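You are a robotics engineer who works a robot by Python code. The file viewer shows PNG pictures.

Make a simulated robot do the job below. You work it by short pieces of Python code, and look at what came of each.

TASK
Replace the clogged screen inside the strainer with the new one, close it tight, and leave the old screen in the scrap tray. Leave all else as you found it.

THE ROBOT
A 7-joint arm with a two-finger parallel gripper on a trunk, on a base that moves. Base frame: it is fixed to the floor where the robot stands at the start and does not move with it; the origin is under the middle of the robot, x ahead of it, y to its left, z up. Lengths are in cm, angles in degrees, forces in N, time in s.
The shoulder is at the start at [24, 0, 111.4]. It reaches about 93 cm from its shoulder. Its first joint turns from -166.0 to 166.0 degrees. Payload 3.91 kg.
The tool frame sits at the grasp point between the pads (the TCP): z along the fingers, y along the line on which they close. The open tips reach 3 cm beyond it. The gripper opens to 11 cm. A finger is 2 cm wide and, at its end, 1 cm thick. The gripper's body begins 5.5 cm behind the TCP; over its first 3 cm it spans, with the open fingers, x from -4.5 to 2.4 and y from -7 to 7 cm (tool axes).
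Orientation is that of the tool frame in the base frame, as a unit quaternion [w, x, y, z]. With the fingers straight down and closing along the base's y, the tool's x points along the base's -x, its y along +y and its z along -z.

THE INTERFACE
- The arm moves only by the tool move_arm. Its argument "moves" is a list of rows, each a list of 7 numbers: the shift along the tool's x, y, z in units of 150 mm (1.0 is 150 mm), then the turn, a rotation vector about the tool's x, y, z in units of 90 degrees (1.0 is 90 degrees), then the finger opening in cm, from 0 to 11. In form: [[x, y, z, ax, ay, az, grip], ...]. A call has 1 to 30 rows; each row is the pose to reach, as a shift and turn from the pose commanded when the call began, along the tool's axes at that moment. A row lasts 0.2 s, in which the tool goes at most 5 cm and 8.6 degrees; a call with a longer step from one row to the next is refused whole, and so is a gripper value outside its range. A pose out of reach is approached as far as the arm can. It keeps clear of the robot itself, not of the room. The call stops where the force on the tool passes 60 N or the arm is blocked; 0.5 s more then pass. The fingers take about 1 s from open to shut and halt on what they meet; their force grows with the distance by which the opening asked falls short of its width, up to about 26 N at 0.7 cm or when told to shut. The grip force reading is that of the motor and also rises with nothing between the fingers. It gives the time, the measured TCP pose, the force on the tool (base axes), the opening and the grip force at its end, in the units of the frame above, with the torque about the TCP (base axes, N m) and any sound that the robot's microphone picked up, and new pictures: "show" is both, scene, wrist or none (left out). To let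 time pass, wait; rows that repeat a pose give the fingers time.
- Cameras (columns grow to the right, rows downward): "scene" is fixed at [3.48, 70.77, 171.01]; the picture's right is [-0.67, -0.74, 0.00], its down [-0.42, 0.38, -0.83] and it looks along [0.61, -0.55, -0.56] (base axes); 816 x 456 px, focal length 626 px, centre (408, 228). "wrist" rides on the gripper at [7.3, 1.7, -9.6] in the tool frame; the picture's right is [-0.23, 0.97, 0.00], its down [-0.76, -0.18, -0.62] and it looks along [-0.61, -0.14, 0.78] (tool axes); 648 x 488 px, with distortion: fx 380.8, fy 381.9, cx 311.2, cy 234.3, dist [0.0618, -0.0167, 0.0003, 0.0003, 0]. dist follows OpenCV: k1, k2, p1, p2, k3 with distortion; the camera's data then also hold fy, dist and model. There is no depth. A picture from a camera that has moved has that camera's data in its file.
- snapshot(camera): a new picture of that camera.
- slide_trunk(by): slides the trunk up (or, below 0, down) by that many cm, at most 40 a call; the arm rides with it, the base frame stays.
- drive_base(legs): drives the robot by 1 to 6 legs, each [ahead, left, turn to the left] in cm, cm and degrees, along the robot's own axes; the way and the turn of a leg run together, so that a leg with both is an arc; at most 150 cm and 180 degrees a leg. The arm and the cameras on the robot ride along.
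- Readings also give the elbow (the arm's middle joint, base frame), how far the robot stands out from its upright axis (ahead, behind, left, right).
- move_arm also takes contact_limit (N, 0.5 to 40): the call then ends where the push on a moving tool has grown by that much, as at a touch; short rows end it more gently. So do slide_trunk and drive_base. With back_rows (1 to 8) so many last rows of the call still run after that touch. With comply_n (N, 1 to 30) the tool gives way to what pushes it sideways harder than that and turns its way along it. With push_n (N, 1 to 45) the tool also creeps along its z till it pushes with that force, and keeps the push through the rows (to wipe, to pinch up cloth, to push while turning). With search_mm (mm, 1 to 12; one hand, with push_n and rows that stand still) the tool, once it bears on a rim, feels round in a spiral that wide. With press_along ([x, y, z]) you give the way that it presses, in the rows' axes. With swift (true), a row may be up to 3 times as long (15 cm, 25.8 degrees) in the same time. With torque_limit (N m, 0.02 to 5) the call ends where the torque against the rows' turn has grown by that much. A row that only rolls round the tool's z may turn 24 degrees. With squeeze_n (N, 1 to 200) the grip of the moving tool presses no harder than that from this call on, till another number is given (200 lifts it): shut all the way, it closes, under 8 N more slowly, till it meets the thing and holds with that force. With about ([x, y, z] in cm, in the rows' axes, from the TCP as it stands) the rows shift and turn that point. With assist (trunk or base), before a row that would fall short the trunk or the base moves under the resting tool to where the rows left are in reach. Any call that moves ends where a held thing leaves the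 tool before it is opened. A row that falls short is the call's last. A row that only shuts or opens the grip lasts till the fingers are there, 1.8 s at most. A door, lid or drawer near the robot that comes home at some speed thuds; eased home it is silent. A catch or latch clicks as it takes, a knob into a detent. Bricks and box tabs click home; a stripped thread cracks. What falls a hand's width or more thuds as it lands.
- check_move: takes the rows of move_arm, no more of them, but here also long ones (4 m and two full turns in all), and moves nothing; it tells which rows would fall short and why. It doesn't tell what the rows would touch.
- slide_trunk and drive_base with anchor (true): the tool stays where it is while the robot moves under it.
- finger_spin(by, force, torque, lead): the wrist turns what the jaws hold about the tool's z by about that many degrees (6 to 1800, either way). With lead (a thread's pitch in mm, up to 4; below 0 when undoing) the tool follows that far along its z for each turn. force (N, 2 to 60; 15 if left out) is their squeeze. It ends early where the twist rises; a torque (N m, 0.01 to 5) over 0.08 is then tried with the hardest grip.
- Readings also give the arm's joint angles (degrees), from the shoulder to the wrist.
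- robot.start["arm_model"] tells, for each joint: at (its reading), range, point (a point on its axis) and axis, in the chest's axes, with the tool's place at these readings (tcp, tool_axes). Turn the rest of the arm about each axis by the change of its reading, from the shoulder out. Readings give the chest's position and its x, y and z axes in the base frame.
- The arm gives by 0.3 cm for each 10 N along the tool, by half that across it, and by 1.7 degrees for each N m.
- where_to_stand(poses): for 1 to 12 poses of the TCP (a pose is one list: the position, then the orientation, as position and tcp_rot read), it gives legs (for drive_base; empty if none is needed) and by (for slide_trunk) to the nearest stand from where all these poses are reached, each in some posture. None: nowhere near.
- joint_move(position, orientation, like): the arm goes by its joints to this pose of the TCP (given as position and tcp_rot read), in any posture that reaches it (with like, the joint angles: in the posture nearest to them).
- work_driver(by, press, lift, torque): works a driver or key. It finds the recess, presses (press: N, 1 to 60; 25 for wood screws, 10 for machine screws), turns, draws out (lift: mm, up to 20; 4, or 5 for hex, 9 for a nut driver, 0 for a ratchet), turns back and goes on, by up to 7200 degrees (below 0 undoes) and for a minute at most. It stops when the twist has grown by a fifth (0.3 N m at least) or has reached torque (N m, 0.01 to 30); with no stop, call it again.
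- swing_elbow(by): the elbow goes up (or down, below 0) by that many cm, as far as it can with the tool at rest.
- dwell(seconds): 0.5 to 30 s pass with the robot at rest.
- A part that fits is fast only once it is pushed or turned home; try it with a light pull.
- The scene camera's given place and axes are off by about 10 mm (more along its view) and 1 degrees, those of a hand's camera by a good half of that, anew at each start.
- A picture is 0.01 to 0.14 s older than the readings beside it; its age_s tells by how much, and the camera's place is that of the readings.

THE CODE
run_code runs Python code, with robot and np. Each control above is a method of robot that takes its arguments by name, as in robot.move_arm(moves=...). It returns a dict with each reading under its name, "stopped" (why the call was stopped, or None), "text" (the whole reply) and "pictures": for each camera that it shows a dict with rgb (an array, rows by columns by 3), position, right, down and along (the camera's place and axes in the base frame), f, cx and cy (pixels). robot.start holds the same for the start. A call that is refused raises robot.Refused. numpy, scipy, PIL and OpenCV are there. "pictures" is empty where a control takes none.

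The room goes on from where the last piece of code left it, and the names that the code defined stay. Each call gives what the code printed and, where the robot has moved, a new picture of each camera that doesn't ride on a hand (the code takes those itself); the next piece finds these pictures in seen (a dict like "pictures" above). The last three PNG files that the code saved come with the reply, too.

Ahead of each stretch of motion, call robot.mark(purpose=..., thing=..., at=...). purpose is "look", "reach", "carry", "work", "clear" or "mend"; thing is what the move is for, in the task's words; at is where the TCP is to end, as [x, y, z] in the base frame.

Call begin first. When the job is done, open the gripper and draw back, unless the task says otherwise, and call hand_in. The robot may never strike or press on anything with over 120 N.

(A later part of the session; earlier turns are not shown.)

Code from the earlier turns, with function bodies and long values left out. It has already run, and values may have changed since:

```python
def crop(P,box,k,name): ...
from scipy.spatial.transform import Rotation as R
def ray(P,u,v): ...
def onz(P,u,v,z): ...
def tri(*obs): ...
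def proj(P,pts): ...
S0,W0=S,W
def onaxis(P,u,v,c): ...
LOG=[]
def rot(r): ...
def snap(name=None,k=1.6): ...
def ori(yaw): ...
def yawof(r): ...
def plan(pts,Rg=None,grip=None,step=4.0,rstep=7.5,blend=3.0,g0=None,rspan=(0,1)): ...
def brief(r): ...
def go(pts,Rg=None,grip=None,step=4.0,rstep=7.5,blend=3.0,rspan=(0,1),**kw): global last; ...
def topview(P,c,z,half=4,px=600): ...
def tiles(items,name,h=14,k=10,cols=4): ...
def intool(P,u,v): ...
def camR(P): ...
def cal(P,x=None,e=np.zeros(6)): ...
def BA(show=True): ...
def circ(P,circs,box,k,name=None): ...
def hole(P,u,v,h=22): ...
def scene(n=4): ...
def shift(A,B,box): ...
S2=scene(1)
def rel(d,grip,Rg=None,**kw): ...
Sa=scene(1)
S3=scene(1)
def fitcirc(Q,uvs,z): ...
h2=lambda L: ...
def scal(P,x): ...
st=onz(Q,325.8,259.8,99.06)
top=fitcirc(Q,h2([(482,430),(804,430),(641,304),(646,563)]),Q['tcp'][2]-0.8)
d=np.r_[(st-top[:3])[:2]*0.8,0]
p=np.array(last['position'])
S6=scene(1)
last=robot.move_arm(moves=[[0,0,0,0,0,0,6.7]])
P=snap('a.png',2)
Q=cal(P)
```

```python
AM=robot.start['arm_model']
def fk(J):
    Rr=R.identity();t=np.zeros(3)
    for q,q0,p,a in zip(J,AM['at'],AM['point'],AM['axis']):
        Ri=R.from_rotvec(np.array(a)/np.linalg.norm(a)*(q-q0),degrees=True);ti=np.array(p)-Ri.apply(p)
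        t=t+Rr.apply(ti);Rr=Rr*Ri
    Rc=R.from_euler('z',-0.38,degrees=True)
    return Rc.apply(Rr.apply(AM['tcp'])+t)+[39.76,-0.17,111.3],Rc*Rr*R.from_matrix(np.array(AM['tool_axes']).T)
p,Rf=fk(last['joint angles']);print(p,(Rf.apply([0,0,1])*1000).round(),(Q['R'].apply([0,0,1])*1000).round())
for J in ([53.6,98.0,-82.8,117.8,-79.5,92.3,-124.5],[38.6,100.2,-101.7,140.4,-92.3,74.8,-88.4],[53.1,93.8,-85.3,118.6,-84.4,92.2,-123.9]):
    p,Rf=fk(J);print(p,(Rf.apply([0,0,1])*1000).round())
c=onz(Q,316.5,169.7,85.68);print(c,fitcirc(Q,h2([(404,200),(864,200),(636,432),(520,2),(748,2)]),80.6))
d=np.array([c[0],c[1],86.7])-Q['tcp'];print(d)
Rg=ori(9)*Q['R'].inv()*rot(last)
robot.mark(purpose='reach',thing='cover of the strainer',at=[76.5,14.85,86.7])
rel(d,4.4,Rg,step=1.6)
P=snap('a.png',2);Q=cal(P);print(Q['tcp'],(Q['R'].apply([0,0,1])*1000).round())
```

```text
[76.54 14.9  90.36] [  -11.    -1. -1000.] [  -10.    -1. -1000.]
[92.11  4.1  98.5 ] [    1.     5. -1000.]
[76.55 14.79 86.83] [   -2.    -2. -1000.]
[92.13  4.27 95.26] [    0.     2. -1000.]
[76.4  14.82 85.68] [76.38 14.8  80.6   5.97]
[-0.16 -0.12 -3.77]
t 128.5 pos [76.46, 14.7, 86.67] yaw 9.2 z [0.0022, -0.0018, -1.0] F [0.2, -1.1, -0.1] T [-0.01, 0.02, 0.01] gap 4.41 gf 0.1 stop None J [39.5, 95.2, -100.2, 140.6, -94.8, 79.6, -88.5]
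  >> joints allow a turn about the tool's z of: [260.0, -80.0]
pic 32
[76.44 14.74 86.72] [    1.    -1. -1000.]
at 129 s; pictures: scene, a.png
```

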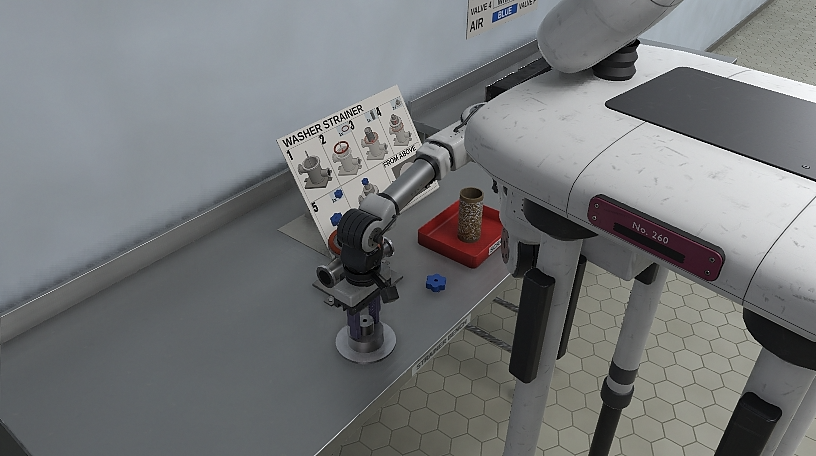

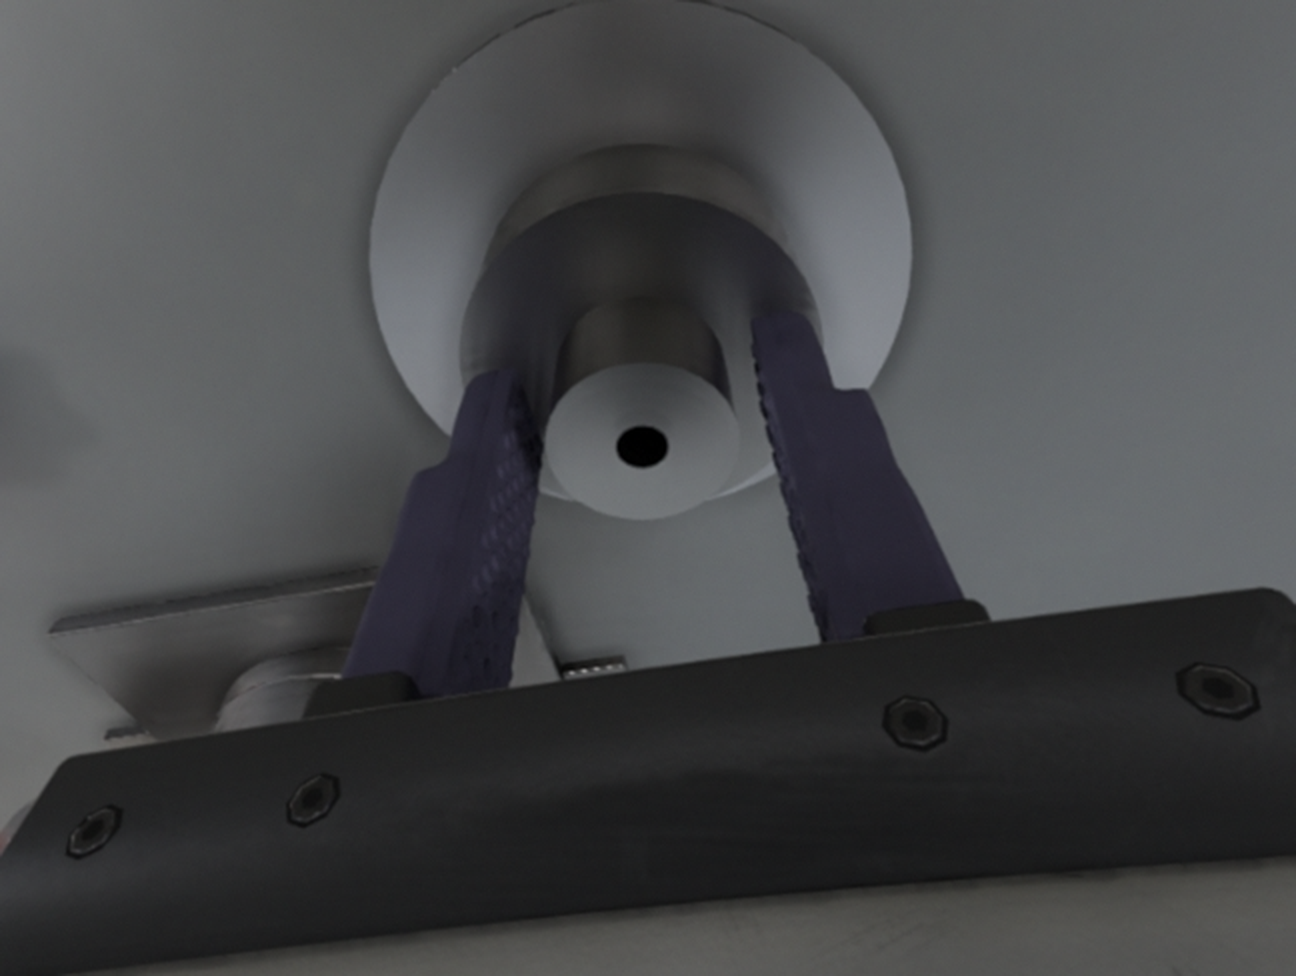

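```python
last=robot.move_arm(moves=[[0,0,0,0,0,0,0]]);brief(last)
assert 3.1<last['finger_gap']<3.6
robot.mark(purpose='carry',thing='cover of the strainer',at=[92.05,4.2,98.5])
go([[76.45,14.7,102],[80,12.3,109.3],[92.05,4.2,109.6],[92.05,4.2,104.2]],ori(9),0,step=2.5,blend=4)
P=snap('a.png',2);Q=cal(P);print(Q['tcp'],fk(last['joint angles'])[0])
S7=scene(1);tiles([(Sa,355,225),(S7,355,225)],'c.png',h=45,k=6,cols=2)
```

```text
t 129.3 pos [76.46, 14.71, 86.69] yaw 9.2 z [0.0041, -0.0017, -1.0] F [-0.8, -0.1, 0.7] T [0.0, -0.03, 0.02] gap 3.35 gf 25.6 stop None J [39.5, 95.2, -100.2, 140.6, -94.8, 79.6, -88.4]
  >> mean force: [0.05, 0.1, -0.05]
  >> joints allow a turn about the tool's z of: [260.0, -80.0]
t 133.4 pos [92.04, 4.37, 103.96] yaw 9.2 z [0.0022, -0.0018, -1.0] F [-0.4, 0.6, -5.4] T [0.0, 0.0, 0.0] gap 3.35 gf 26.1 stop None J [52.9, 101.8, -76.9, 115.4, -73.8, 96.4, -124.9]
  >> joints allow a turn about the tool's z of: [300.0, -50.0]
pic 33
[ 92.02   4.37 104.03] [ 92.     4.4  103.99]
at 133 s; pictures: scene, a.png, c.png
```

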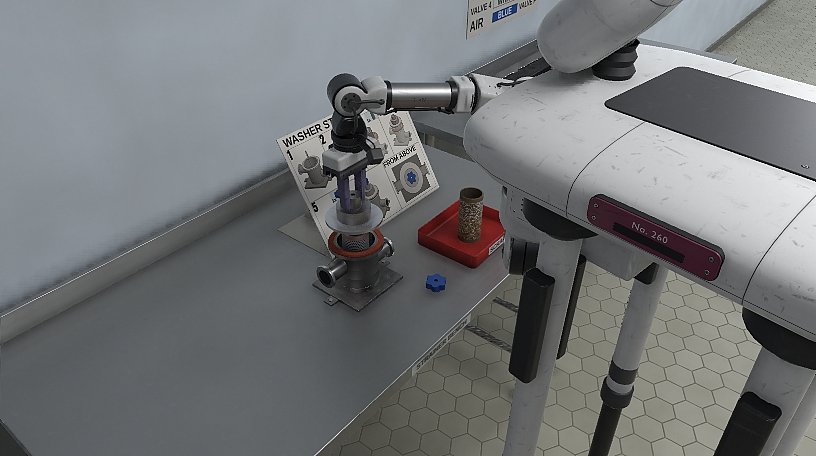

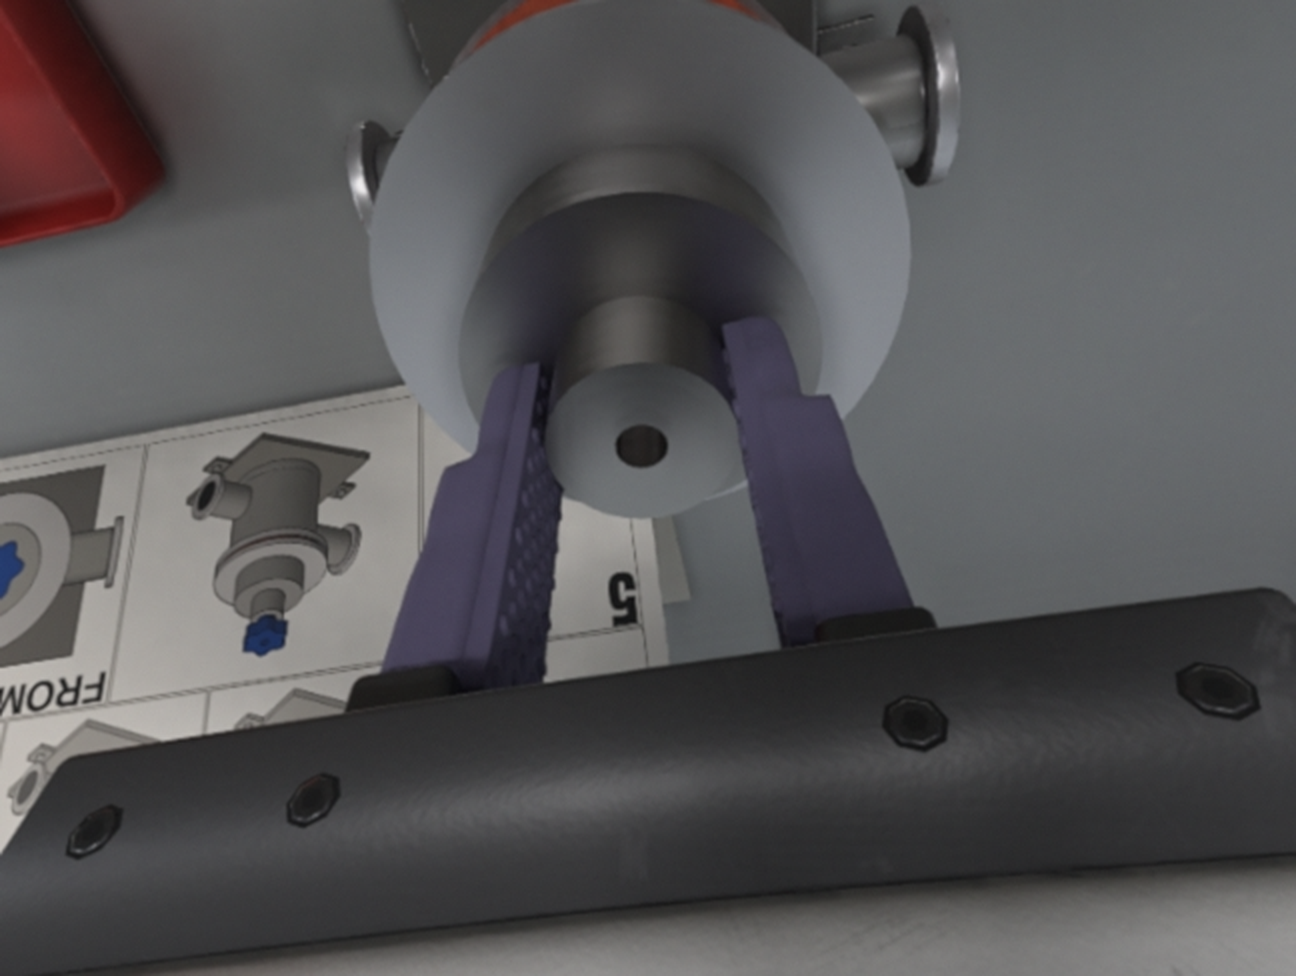

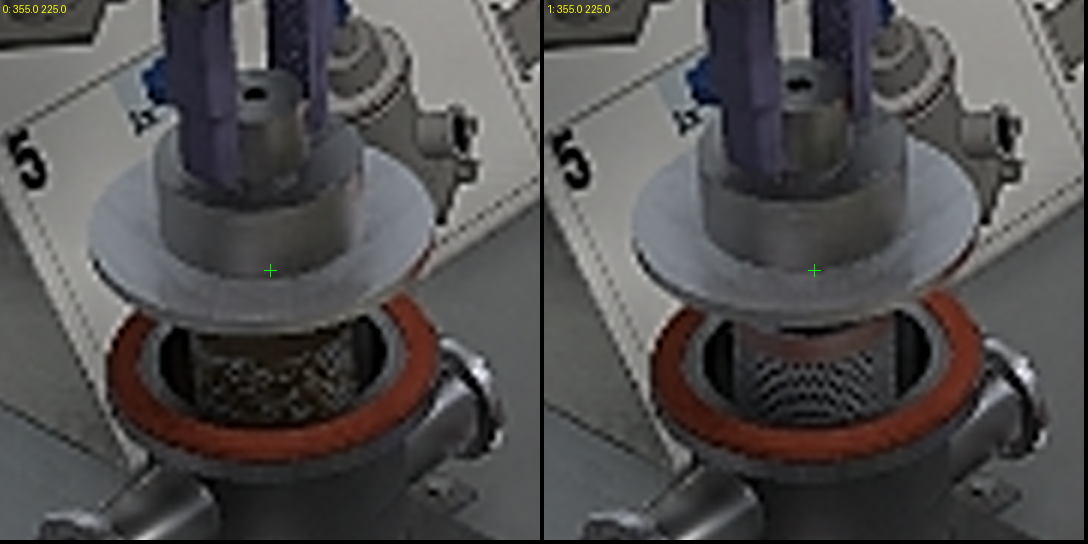

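```python
p=np.array(last['position']);d=np.array([0.06,-0.16,0])
robot.mark(purpose='carry',thing='cover of the strainer',at=[92.07,4.2,98.5])
go([p+d+[0,0,-0.4],p+d+[0,0,-5.9]],None,0,step=0.3,blend=0.2,contact_limit=6)
P=snap('a.png',2);Q=cal(P);print(Q['tcp'],fk(last['joint angles'])[0])
S8=scene(1);tiles([(S0,355,235),(S8,355,235)],'c.png',h=45,k=6,cols=2)
```

```text
t 138.3 pos [92.16, 4.2, 98.63] yaw 8.6 z [0.0021, -0.0018, -1.0] F [0.0, -0.1, -5.4] T [0.01, -0.02, 0.02] gap 3.35 gf 26.0 stop stopped in row 21: the force on the tool changed by as much as was asked; the commanded pose now lies on the row's line, as far along as the tool got J [53.3, 98.1, -82.8, 117.7, -79.7, 92.5, -124.0]
  >> joints allow a turn about the tool's z of: [300.0, -50.0]
  >> stopped in row 21: the force on the tool changed by as much as was asked; the commanded pose now lies on the row's line, as far along as the tool got
pic 34
[92.14  4.21 98.61] [92.19  4.18 98.55]
at 138 s; pictures: scene, a.png, c.png
```

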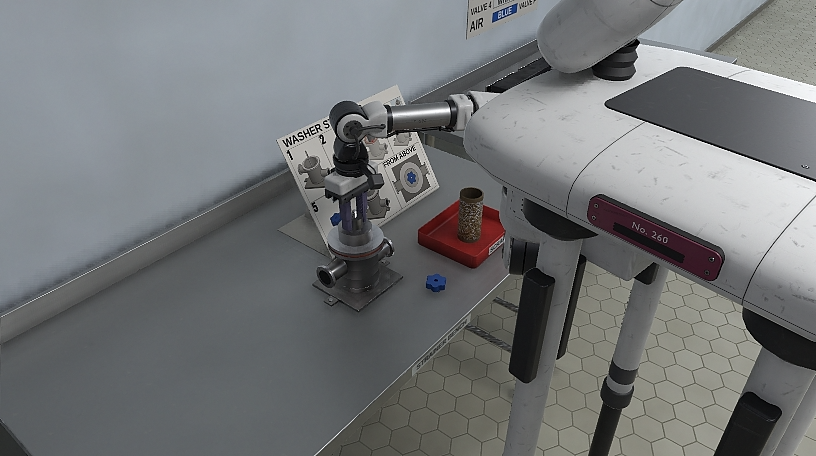

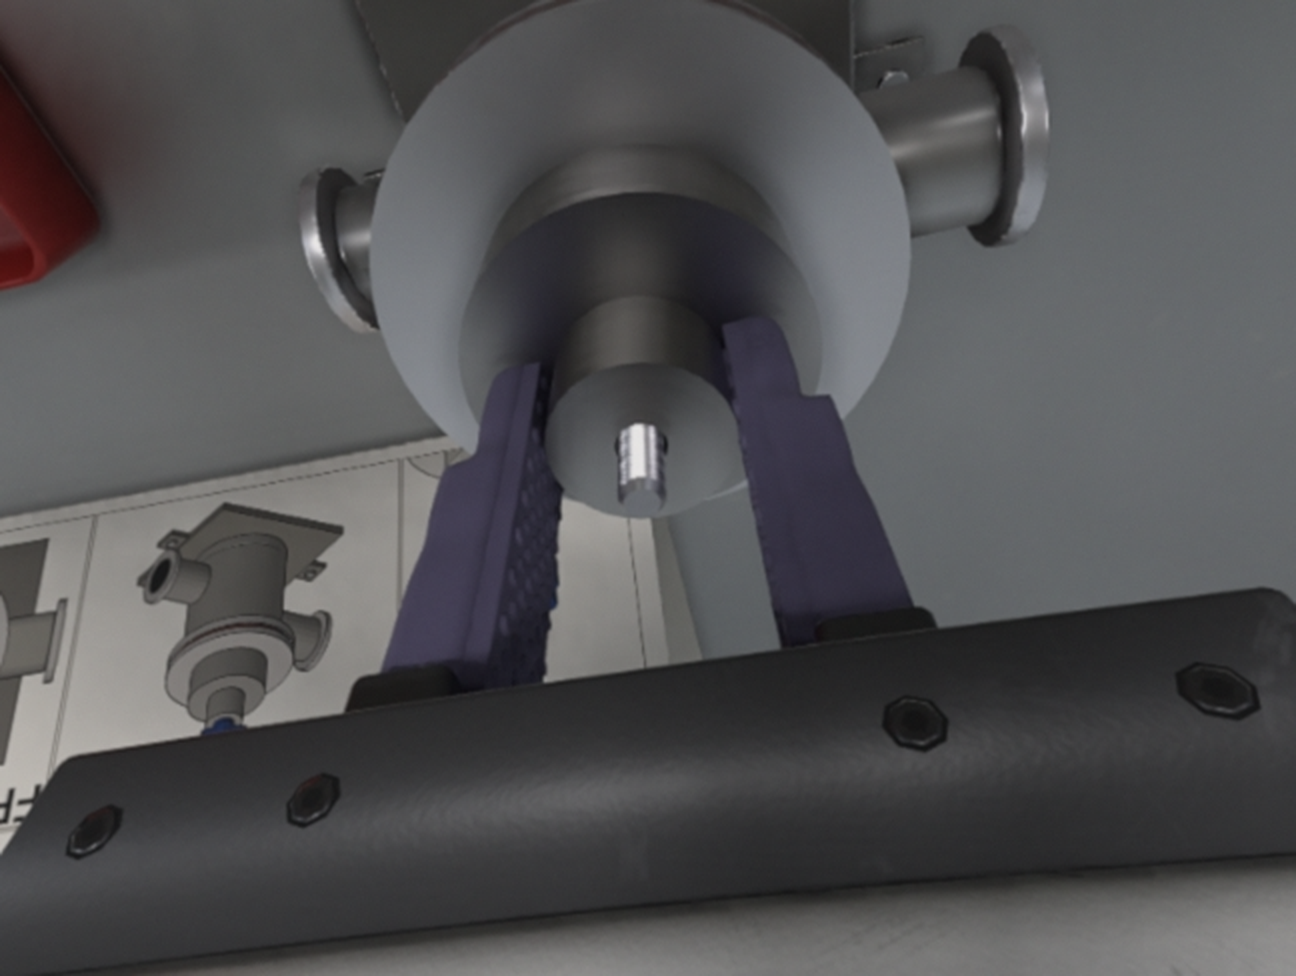

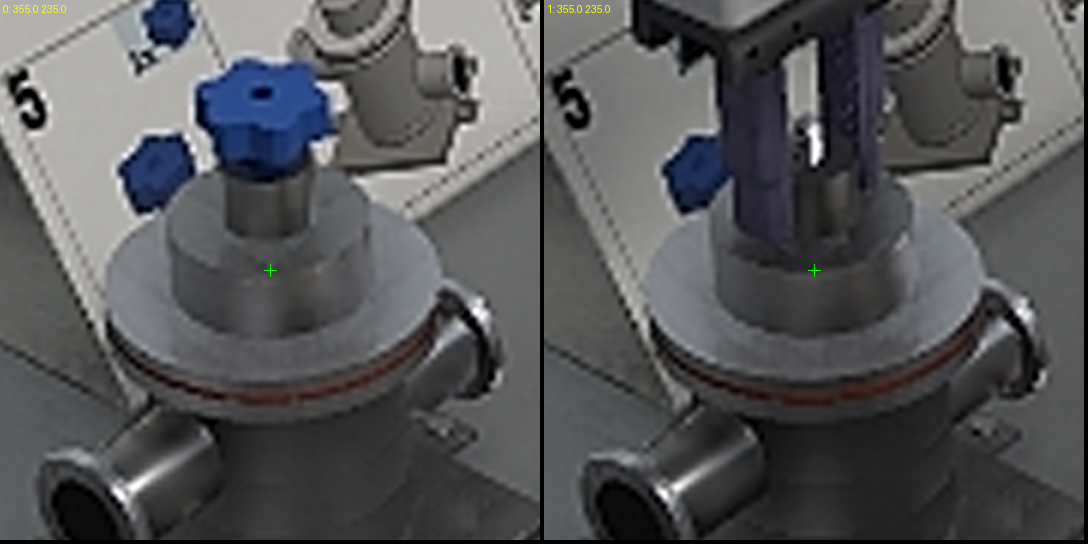

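```python
robot.mark(purpose='clear',thing='cover of the strainer',at=[92.1,4.2,98.5])
last=robot.move_arm(moves=[[0,0,0.12/15,0,0,0,0],[0,0,0.12/15,0,0,0,6]]);brief(last)
P=snap('b.png',2)
robot.mark(purpose='reach',thing='star knob of the strainer',at=[78.43,-6.9,83.5])
go([[92.15,4.2,105.5],[80,-5.7,104],[78.43,-6.9,95],[78.43,-6.9,87]],ori(9),6,step=3.3,blend=3.3)
P=snap('a.png',2);Q=cal(P);print(Q['tcp'])
S9=scene(1);tiles([(S0,355,235),(S9,355,235)],'c.png',h=45,k=6,cols=2);print(shift(S0,S9,(335,235,380,262)))
```

```text
t 139.2 pos [92.08, 4.1, 98.42] yaw 8.6 z [0.0021, -0.0018, -1.0] F [-0.6, 1.2, 0.8] T [-0.02, 0.02, 0.02] gap 5.98 gf 0.2 stop None J [53.4, 98.0, -83.0, 117.9, -79.8, 92.4, -124.0]
  >> joints allow a turn about the tool's z of: [300.0, -50.0]
pic 35
t 142.3 pos [78.49, -7.09, 86.72] yaw 9.2 z [0.0, 0.0, -1.0] F [-0.7, -0.6, -0.2] T [-0.03, -0.05, 0.02] gap 5.98 gf 0.0 stop None J [84.1, 89.6, -98.1, 142.4, -96.7, 85.4, -131.0]
  >> joints allow a turn about the tool's z of: [310.0, -40.0]
pic 36
[78.51 -7.07 86.84]
(array([ 0.24, -0.22]), 0.911)
at 142 s; pictures: scene, b.png, a.png, c.png
```

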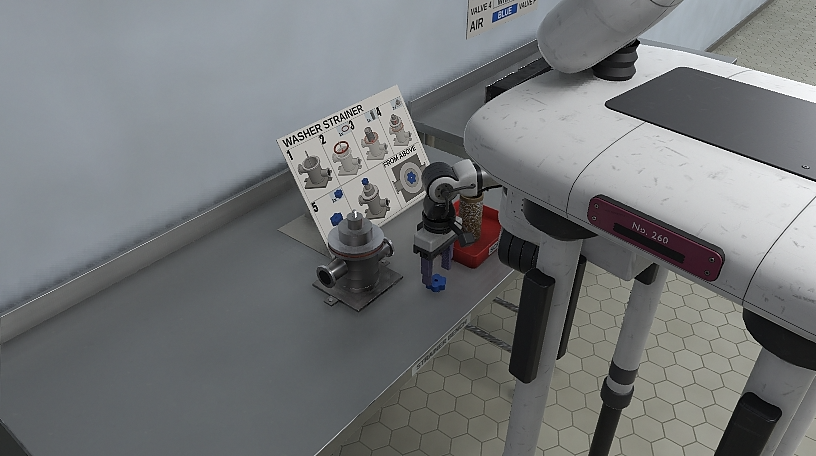

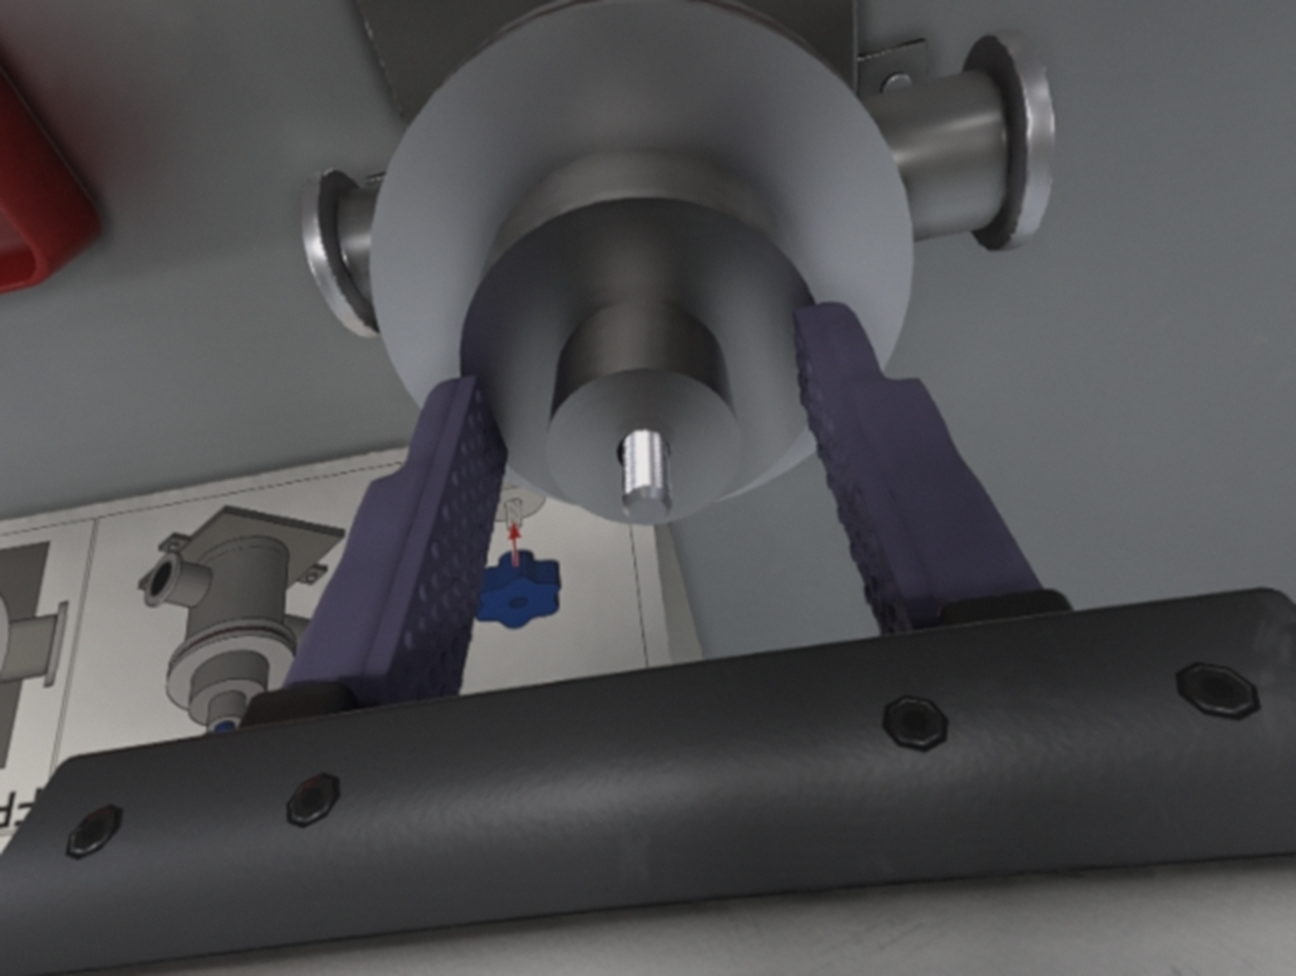

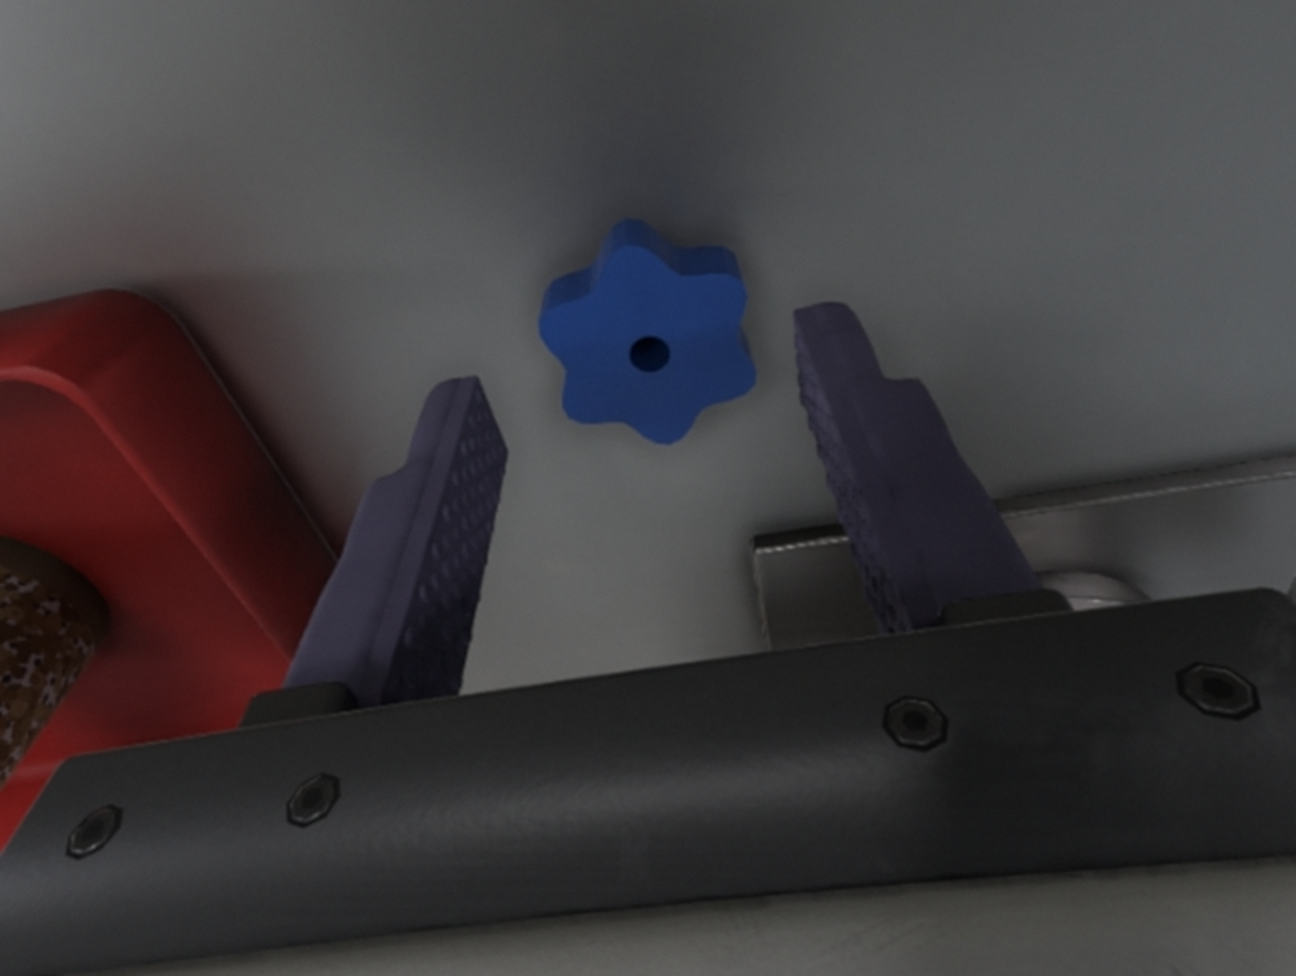

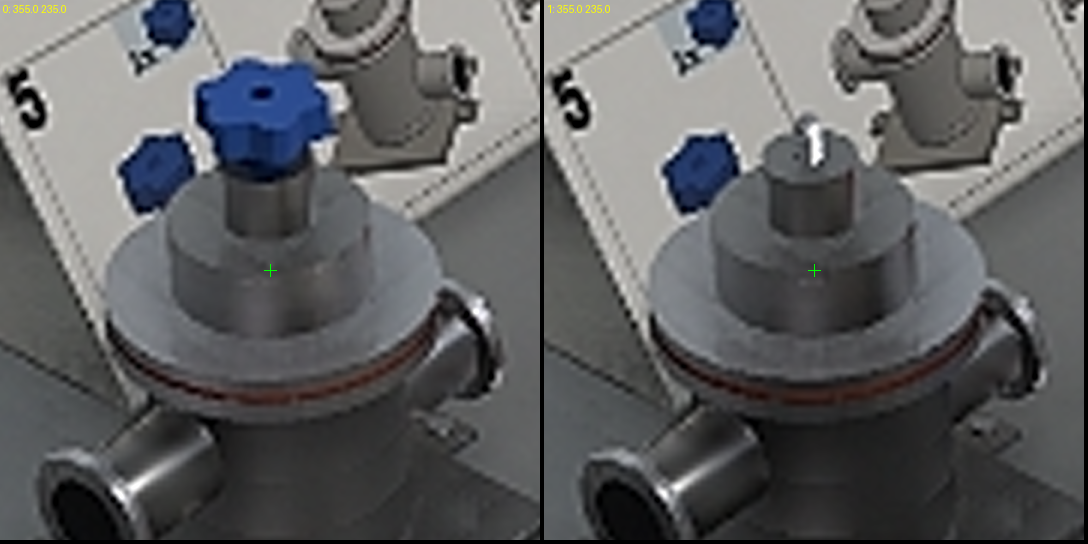

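```python
h=hole(P,325,177,18);c=onz(Q,h[0],h[1]+0.2,82.55);print(h,c)
d=np.array([c[0],c[1],83.5])-Q['tcp'];print(d)
robot.mark(purpose='reach',thing='star knob of the strainer',at=[float(c[0]),float(c[1]),83.5])
rel(d,5.2,None,step=1.3)
P=snap('a.png',2);Q=cal(P);h=hole(P,321,225);print(Q['tcp'],h,hole(LOG[8],321,225),hole(LOG[6],321,225))
```

```text
(np.float64(324.47), np.float64(176.56)) [78.48 -6.86 82.55]
[-0.04  0.21 -3.34]
t 143.5 pos [78.36, -6.66, 83.38] yaw 9.2 z [0.0, 0.0, -1.0] F [1.1, -0.3, 0.1] T [0.0, -0.01, 0.0] gap 5.21 gf 0.0 stop None J [83.0, 87.6, -104.2, 141.5, -102.7, 83.1, -130.1]
  >> joints allow a turn about the tool's z of: [310.0, -40.0]
pic 37
[78.43 -6.68 83.4 ] (np.float64(315.29), np.float64(226.79)) (np.float64(320.61), np.float64(225.38)) (np.float64(320.89), np.float64(225.02))
at 144 s; pictures: scene, a.png
```

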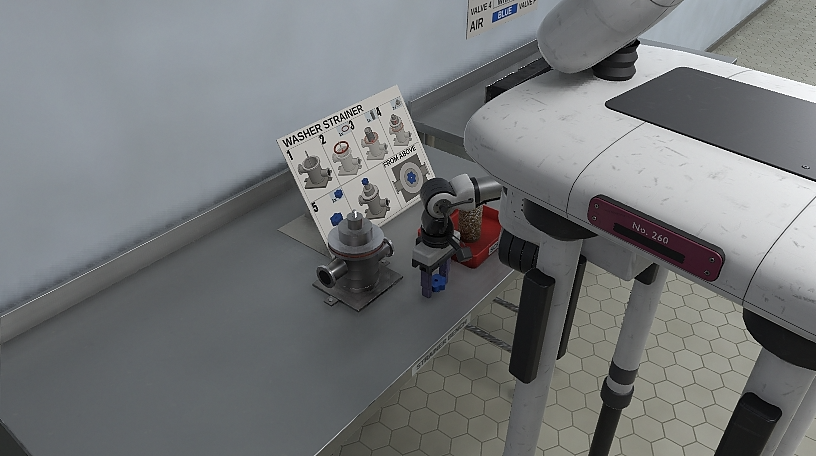

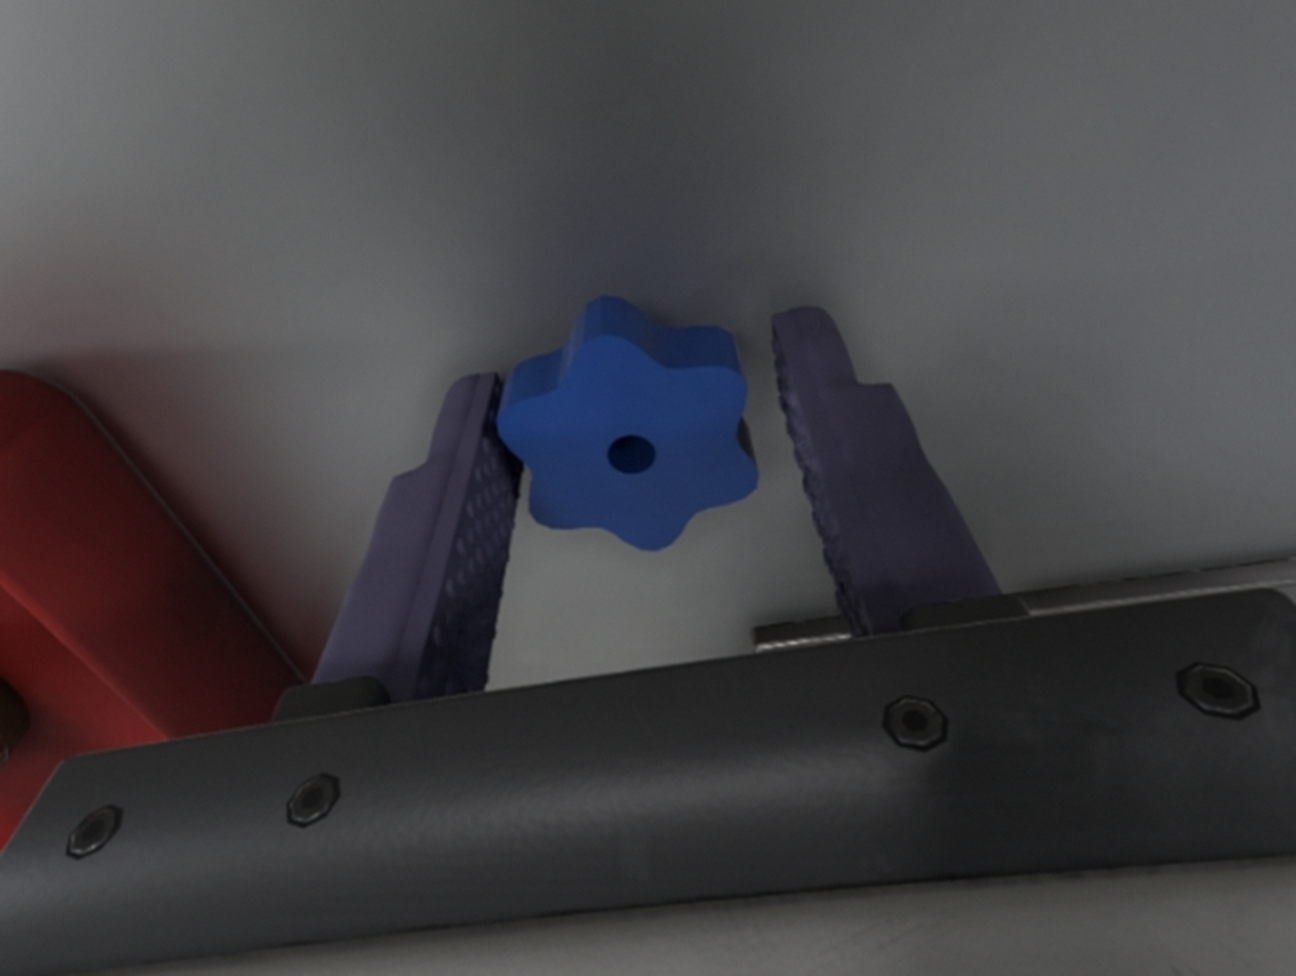

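```python
last=robot.move_arm(moves=[[0,-0.16/15,0,0,0,0,0]]*4);brief(last)
assert 4.1<last['finger_gap']<4.7
robot.mark(purpose='carry',thing='star knob of the strainer',at=[92.0,4.2,101.6])
go([[78.43,-6.85,97],[80.5,-5.2,106],[92,4.2,106.3],[92,4.2,103.6]],ori(39.5),0,step=2.6,blend=3.5,rspan=(0.08,0.92))
P=snap('a.png',2);Q=cal(P);h=hole(P,321,225);print(Q['tcp'],fk(last['joint angles'])[0],h)
print('ref',cal(LOG[6])['tcp'],fk([52.1,94.8,-75.4,116.3,-79.0,100.5,-154.2])[0])
S10=scene(1);tiles([(S2,354,210),(S10,354,210)],'c.png',h=22,k=12,cols=2)
```

```text
t 144.7 pos [78.48, -6.84, 83.51] yaw 9.2 z [-0.0002, 0.002, -1.0] F [-0.1, 0.0, -0.1] T [0.03, 0.04, -0.03] gap 4.34 gf 25.5 stop None J [83.6, 86.7, -103.9, 141.5, -103.0, 83.9, -130.6]
  >> mean force: [-0.09, 0.37, 0.06]
  >> joints allow a turn about the tool's z of: [310.0, -40.0]
t 148.4 pos [92.26, 4.23, 103.88] yaw 39.5 z [-0.0014, 0.0038, -1.0] F [-0.5, 0.1, -0.7] T [0.0, 0.0, -0.02] gap 4.34 gf 25.4 stop None J [53.2, 102.4, -77.5, 115.0, -73.3, 95.6, -156.0]
  >> joints allow a turn about the tool's z of: [330.0, -20.0]
pic 38
[ 92.18   4.26 103.9 ] [ 92.19   4.22 103.9 ] (np.float64(321.11), np.float64(223.68))
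ref [ 91.95   4.23 102.15] [ 92.07   4.18 102.12]
at 148 s; pictures: scene, a.png, c.png
```

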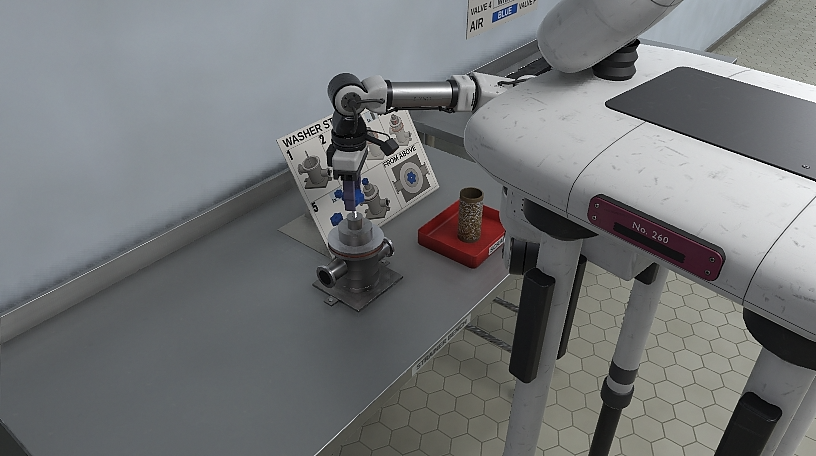

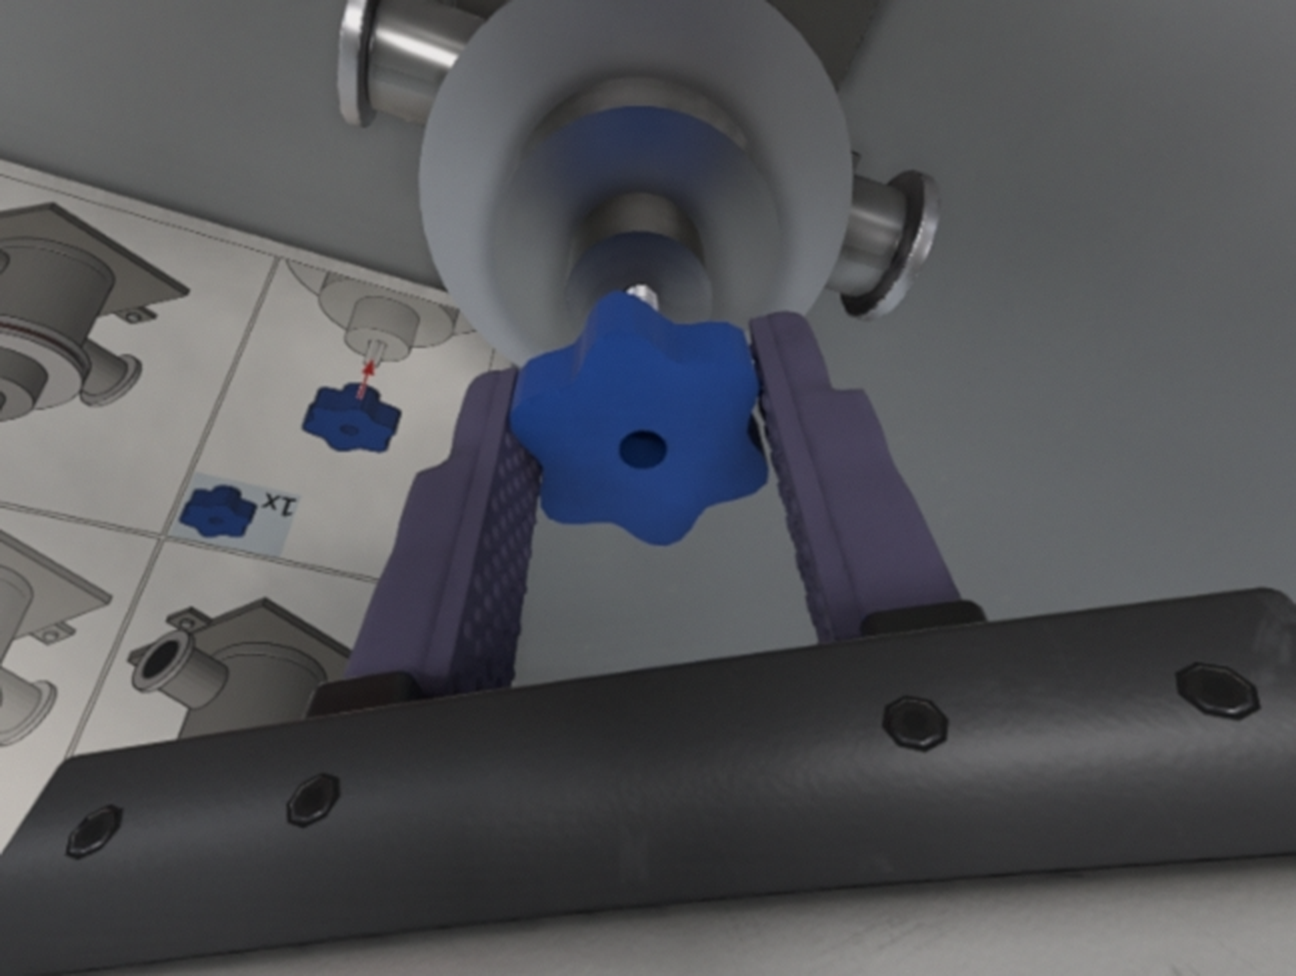

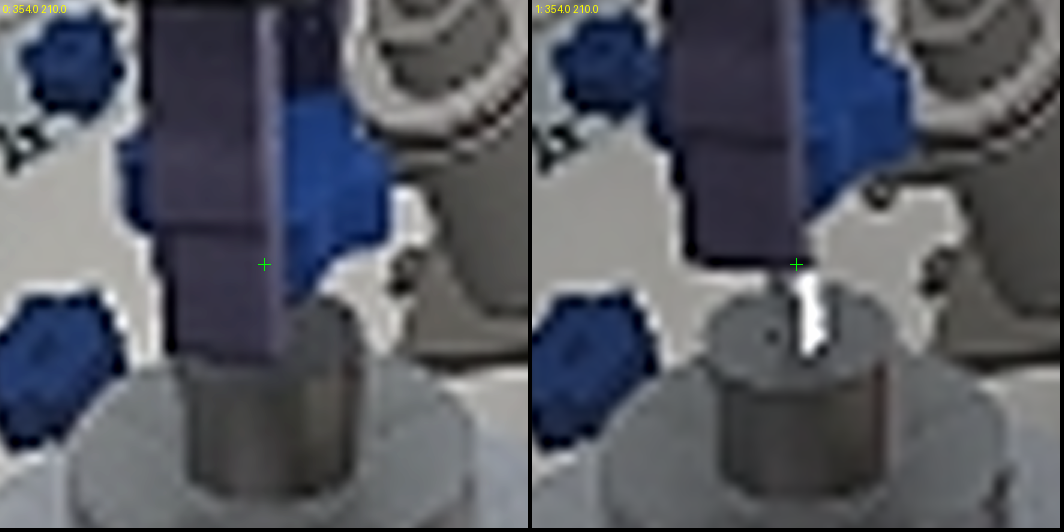

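```python
rel([-0.14,-0.04,-0.9],0,step=0.45)
P=snap('a.png',2);Q=cal(P);print(Q['tcp'],fk(last['joint angles'])[0])
```

```text
t 149.6 pos [91.95, 4.17, 102.83] yaw 39.5 z [-0.0014, 0.0038, -1.0] F [0.4, 0.4, -0.2] T [-0.01, -0.01, 0.01] gap 4.34 gf 25.9 stop None J [53.6, 101.6, -78.5, 116.0, -74.3, 94.8, -155.6]
  >> joints allow a turn about the tool's z of: [330.0, -20.0]
pic 39
[ 91.88   4.21 102.91] [ 91.99   4.11 102.81]
at 150 s; pictures: scene, a.png
```

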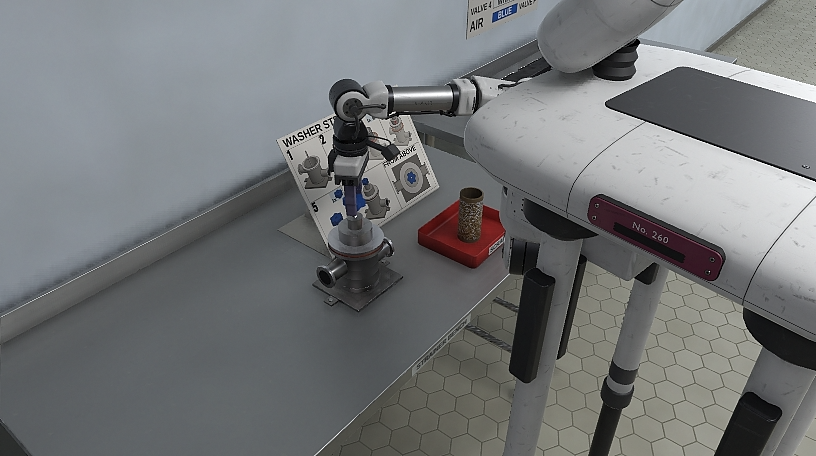

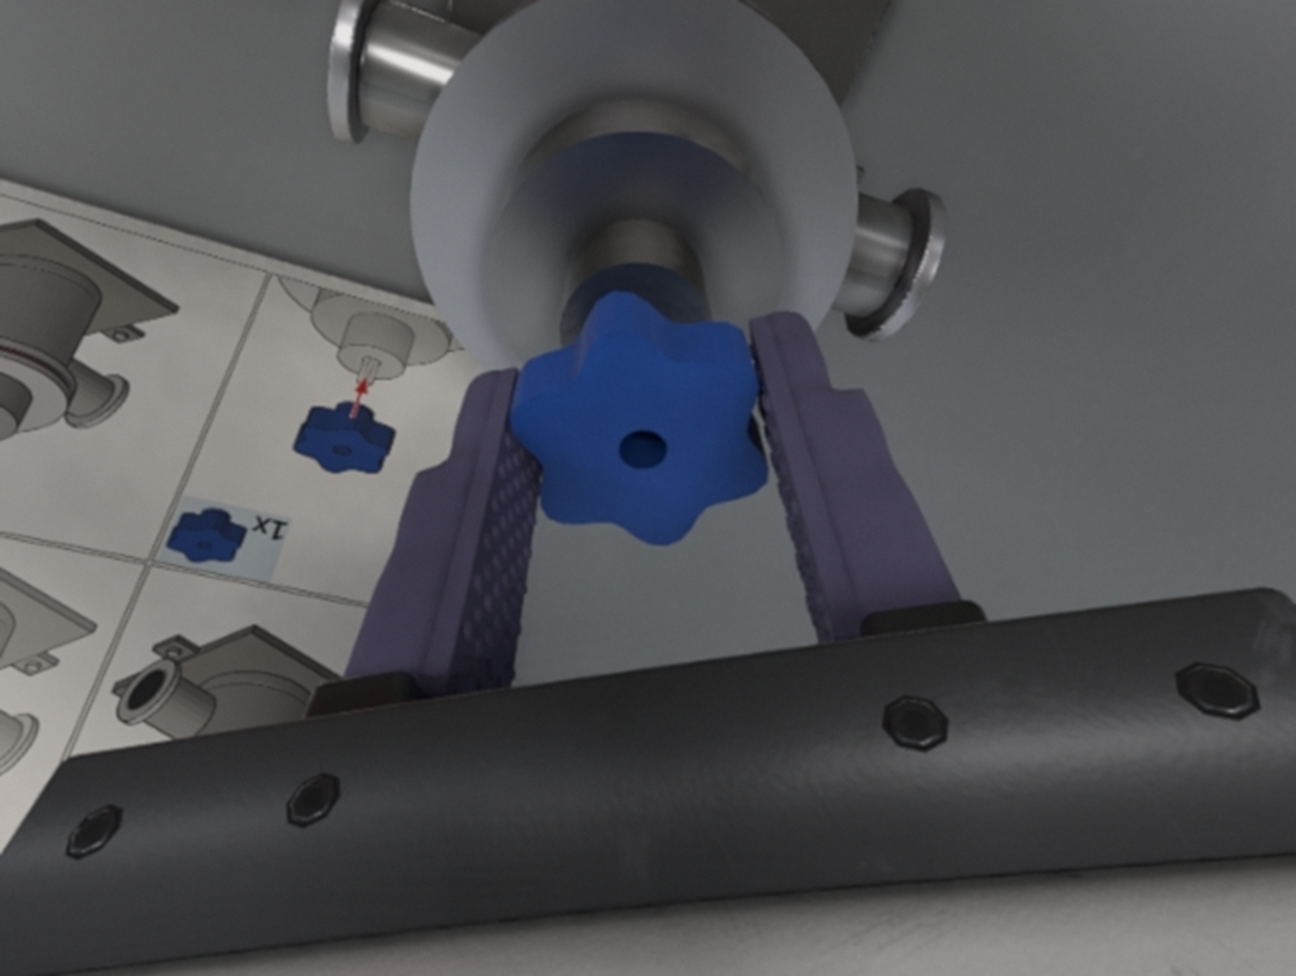

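```python
p=np.array(last['position']);d=np.array([0.07,0.03,0])
go([p+d+[0,0,-0.2],p+d+[0,0,-1.7]],None,0,step=0.2,blend=0.1,contact_limit=4)
P=snap('a.png',2);Q=cal(P);print(Q['tcp'],fk(last['joint angles'])[0],hole(P,321,225))
```

```text
t 151.7 pos [91.96, 4.15, 101.71] yaw 39.5 z [-0.0014, 0.0038, -1.0] F [-0.1, -1.2, 0.0] T [0.0, 0.0, 0.0] gap 4.34 gf 26.0 stop stopped in row 8: the force on the tool changed by as much as was asked; the commanded pose now lies on the row's line, as far along as the tool got J [53.6, 100.8, -79.8, 116.6, -75.6, 94.0, -155.4]
  >> joints allow a turn about the tool's z of: [330.0, -20.0]
  >> stopped in row 8: the force on the tool changed by as much as was asked; the commanded pose now lies on the row's line, as far along as the tool got
pic 40
[ 91.96   4.18 101.78] [ 91.99   4.11 101.6 ] (np.float64(320.96), np.float64(223.64))
at 152 s; pictures: scene, a.png
```

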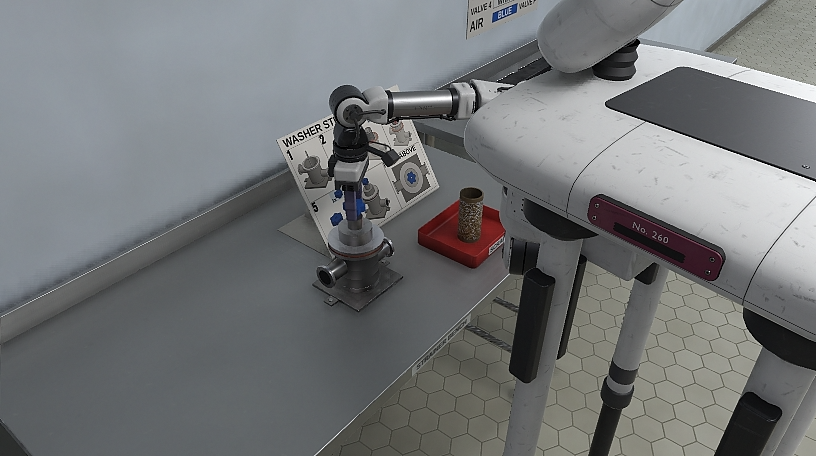

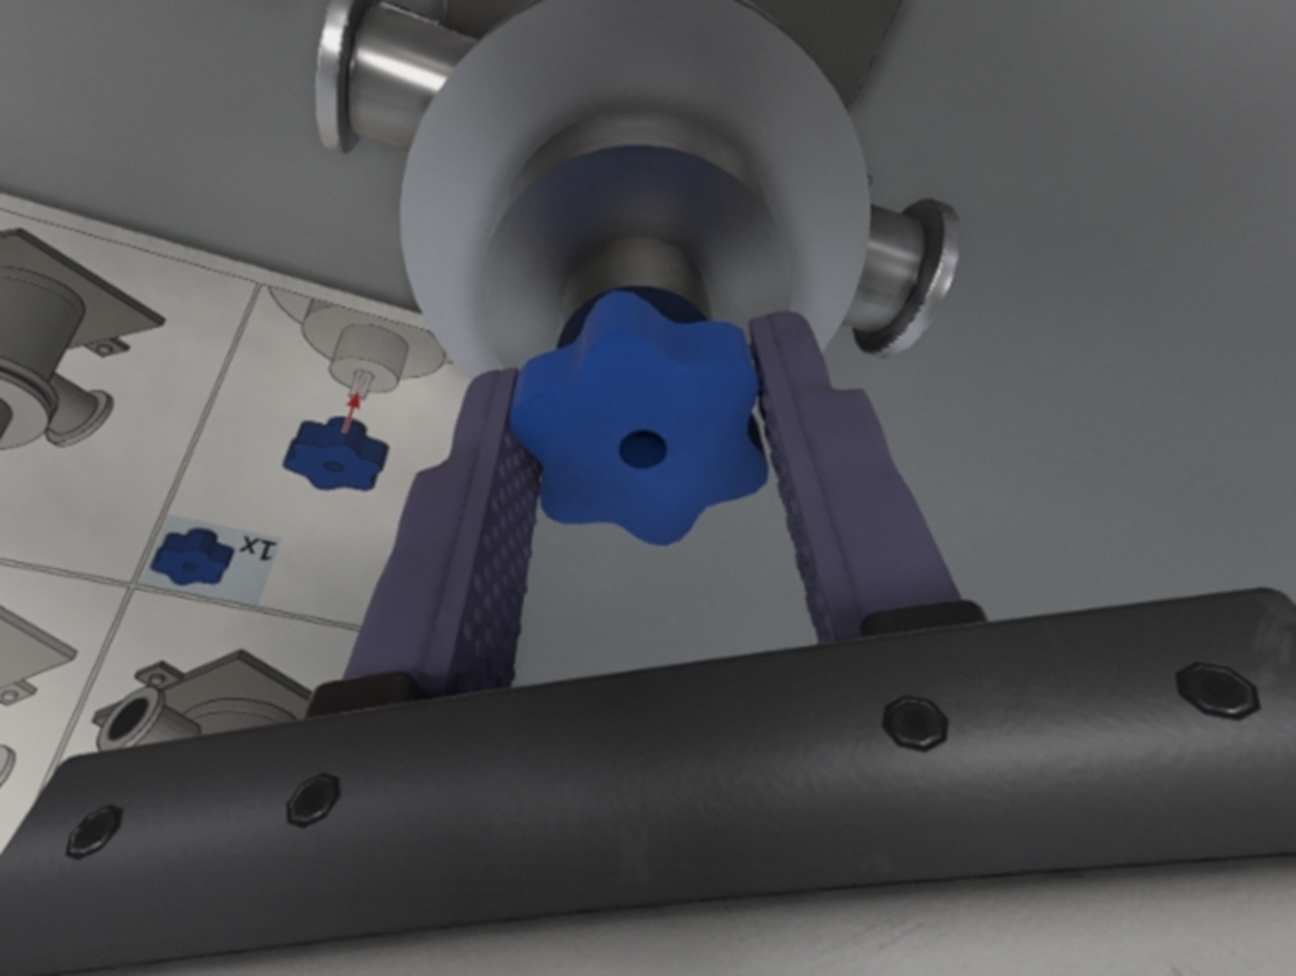

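```python
robot.mark(purpose='work',thing='star knob of the strainer',at=[92.0,4.17,101.05])
rows=[[0,0,0,0,0,a/90,0] for a in np.linspace(15,180,12)]
last=robot.move_arm(moves=rows,push_n=4,torque_limit=0.4);brief(last)
P=snap('a.png',1.5)
```

```text
t 154.6 pos [92.01, 4.27, 101.51] yaw -140.6 z [0.0026, -0.0012, -1.0] F [2.1, -2.0, 2.8] T [-0.12, -0.06, 0.02] gap 4.34 gf 25.9 stop None J [54.9, 121.9, -92.5, 116.7, -61.9, 74.2, 17.4]
  >> joints allow a turn about the tool's z of: [150.0, -200.0]
pic 41
at 155 s; pictures: scene, a.png
```

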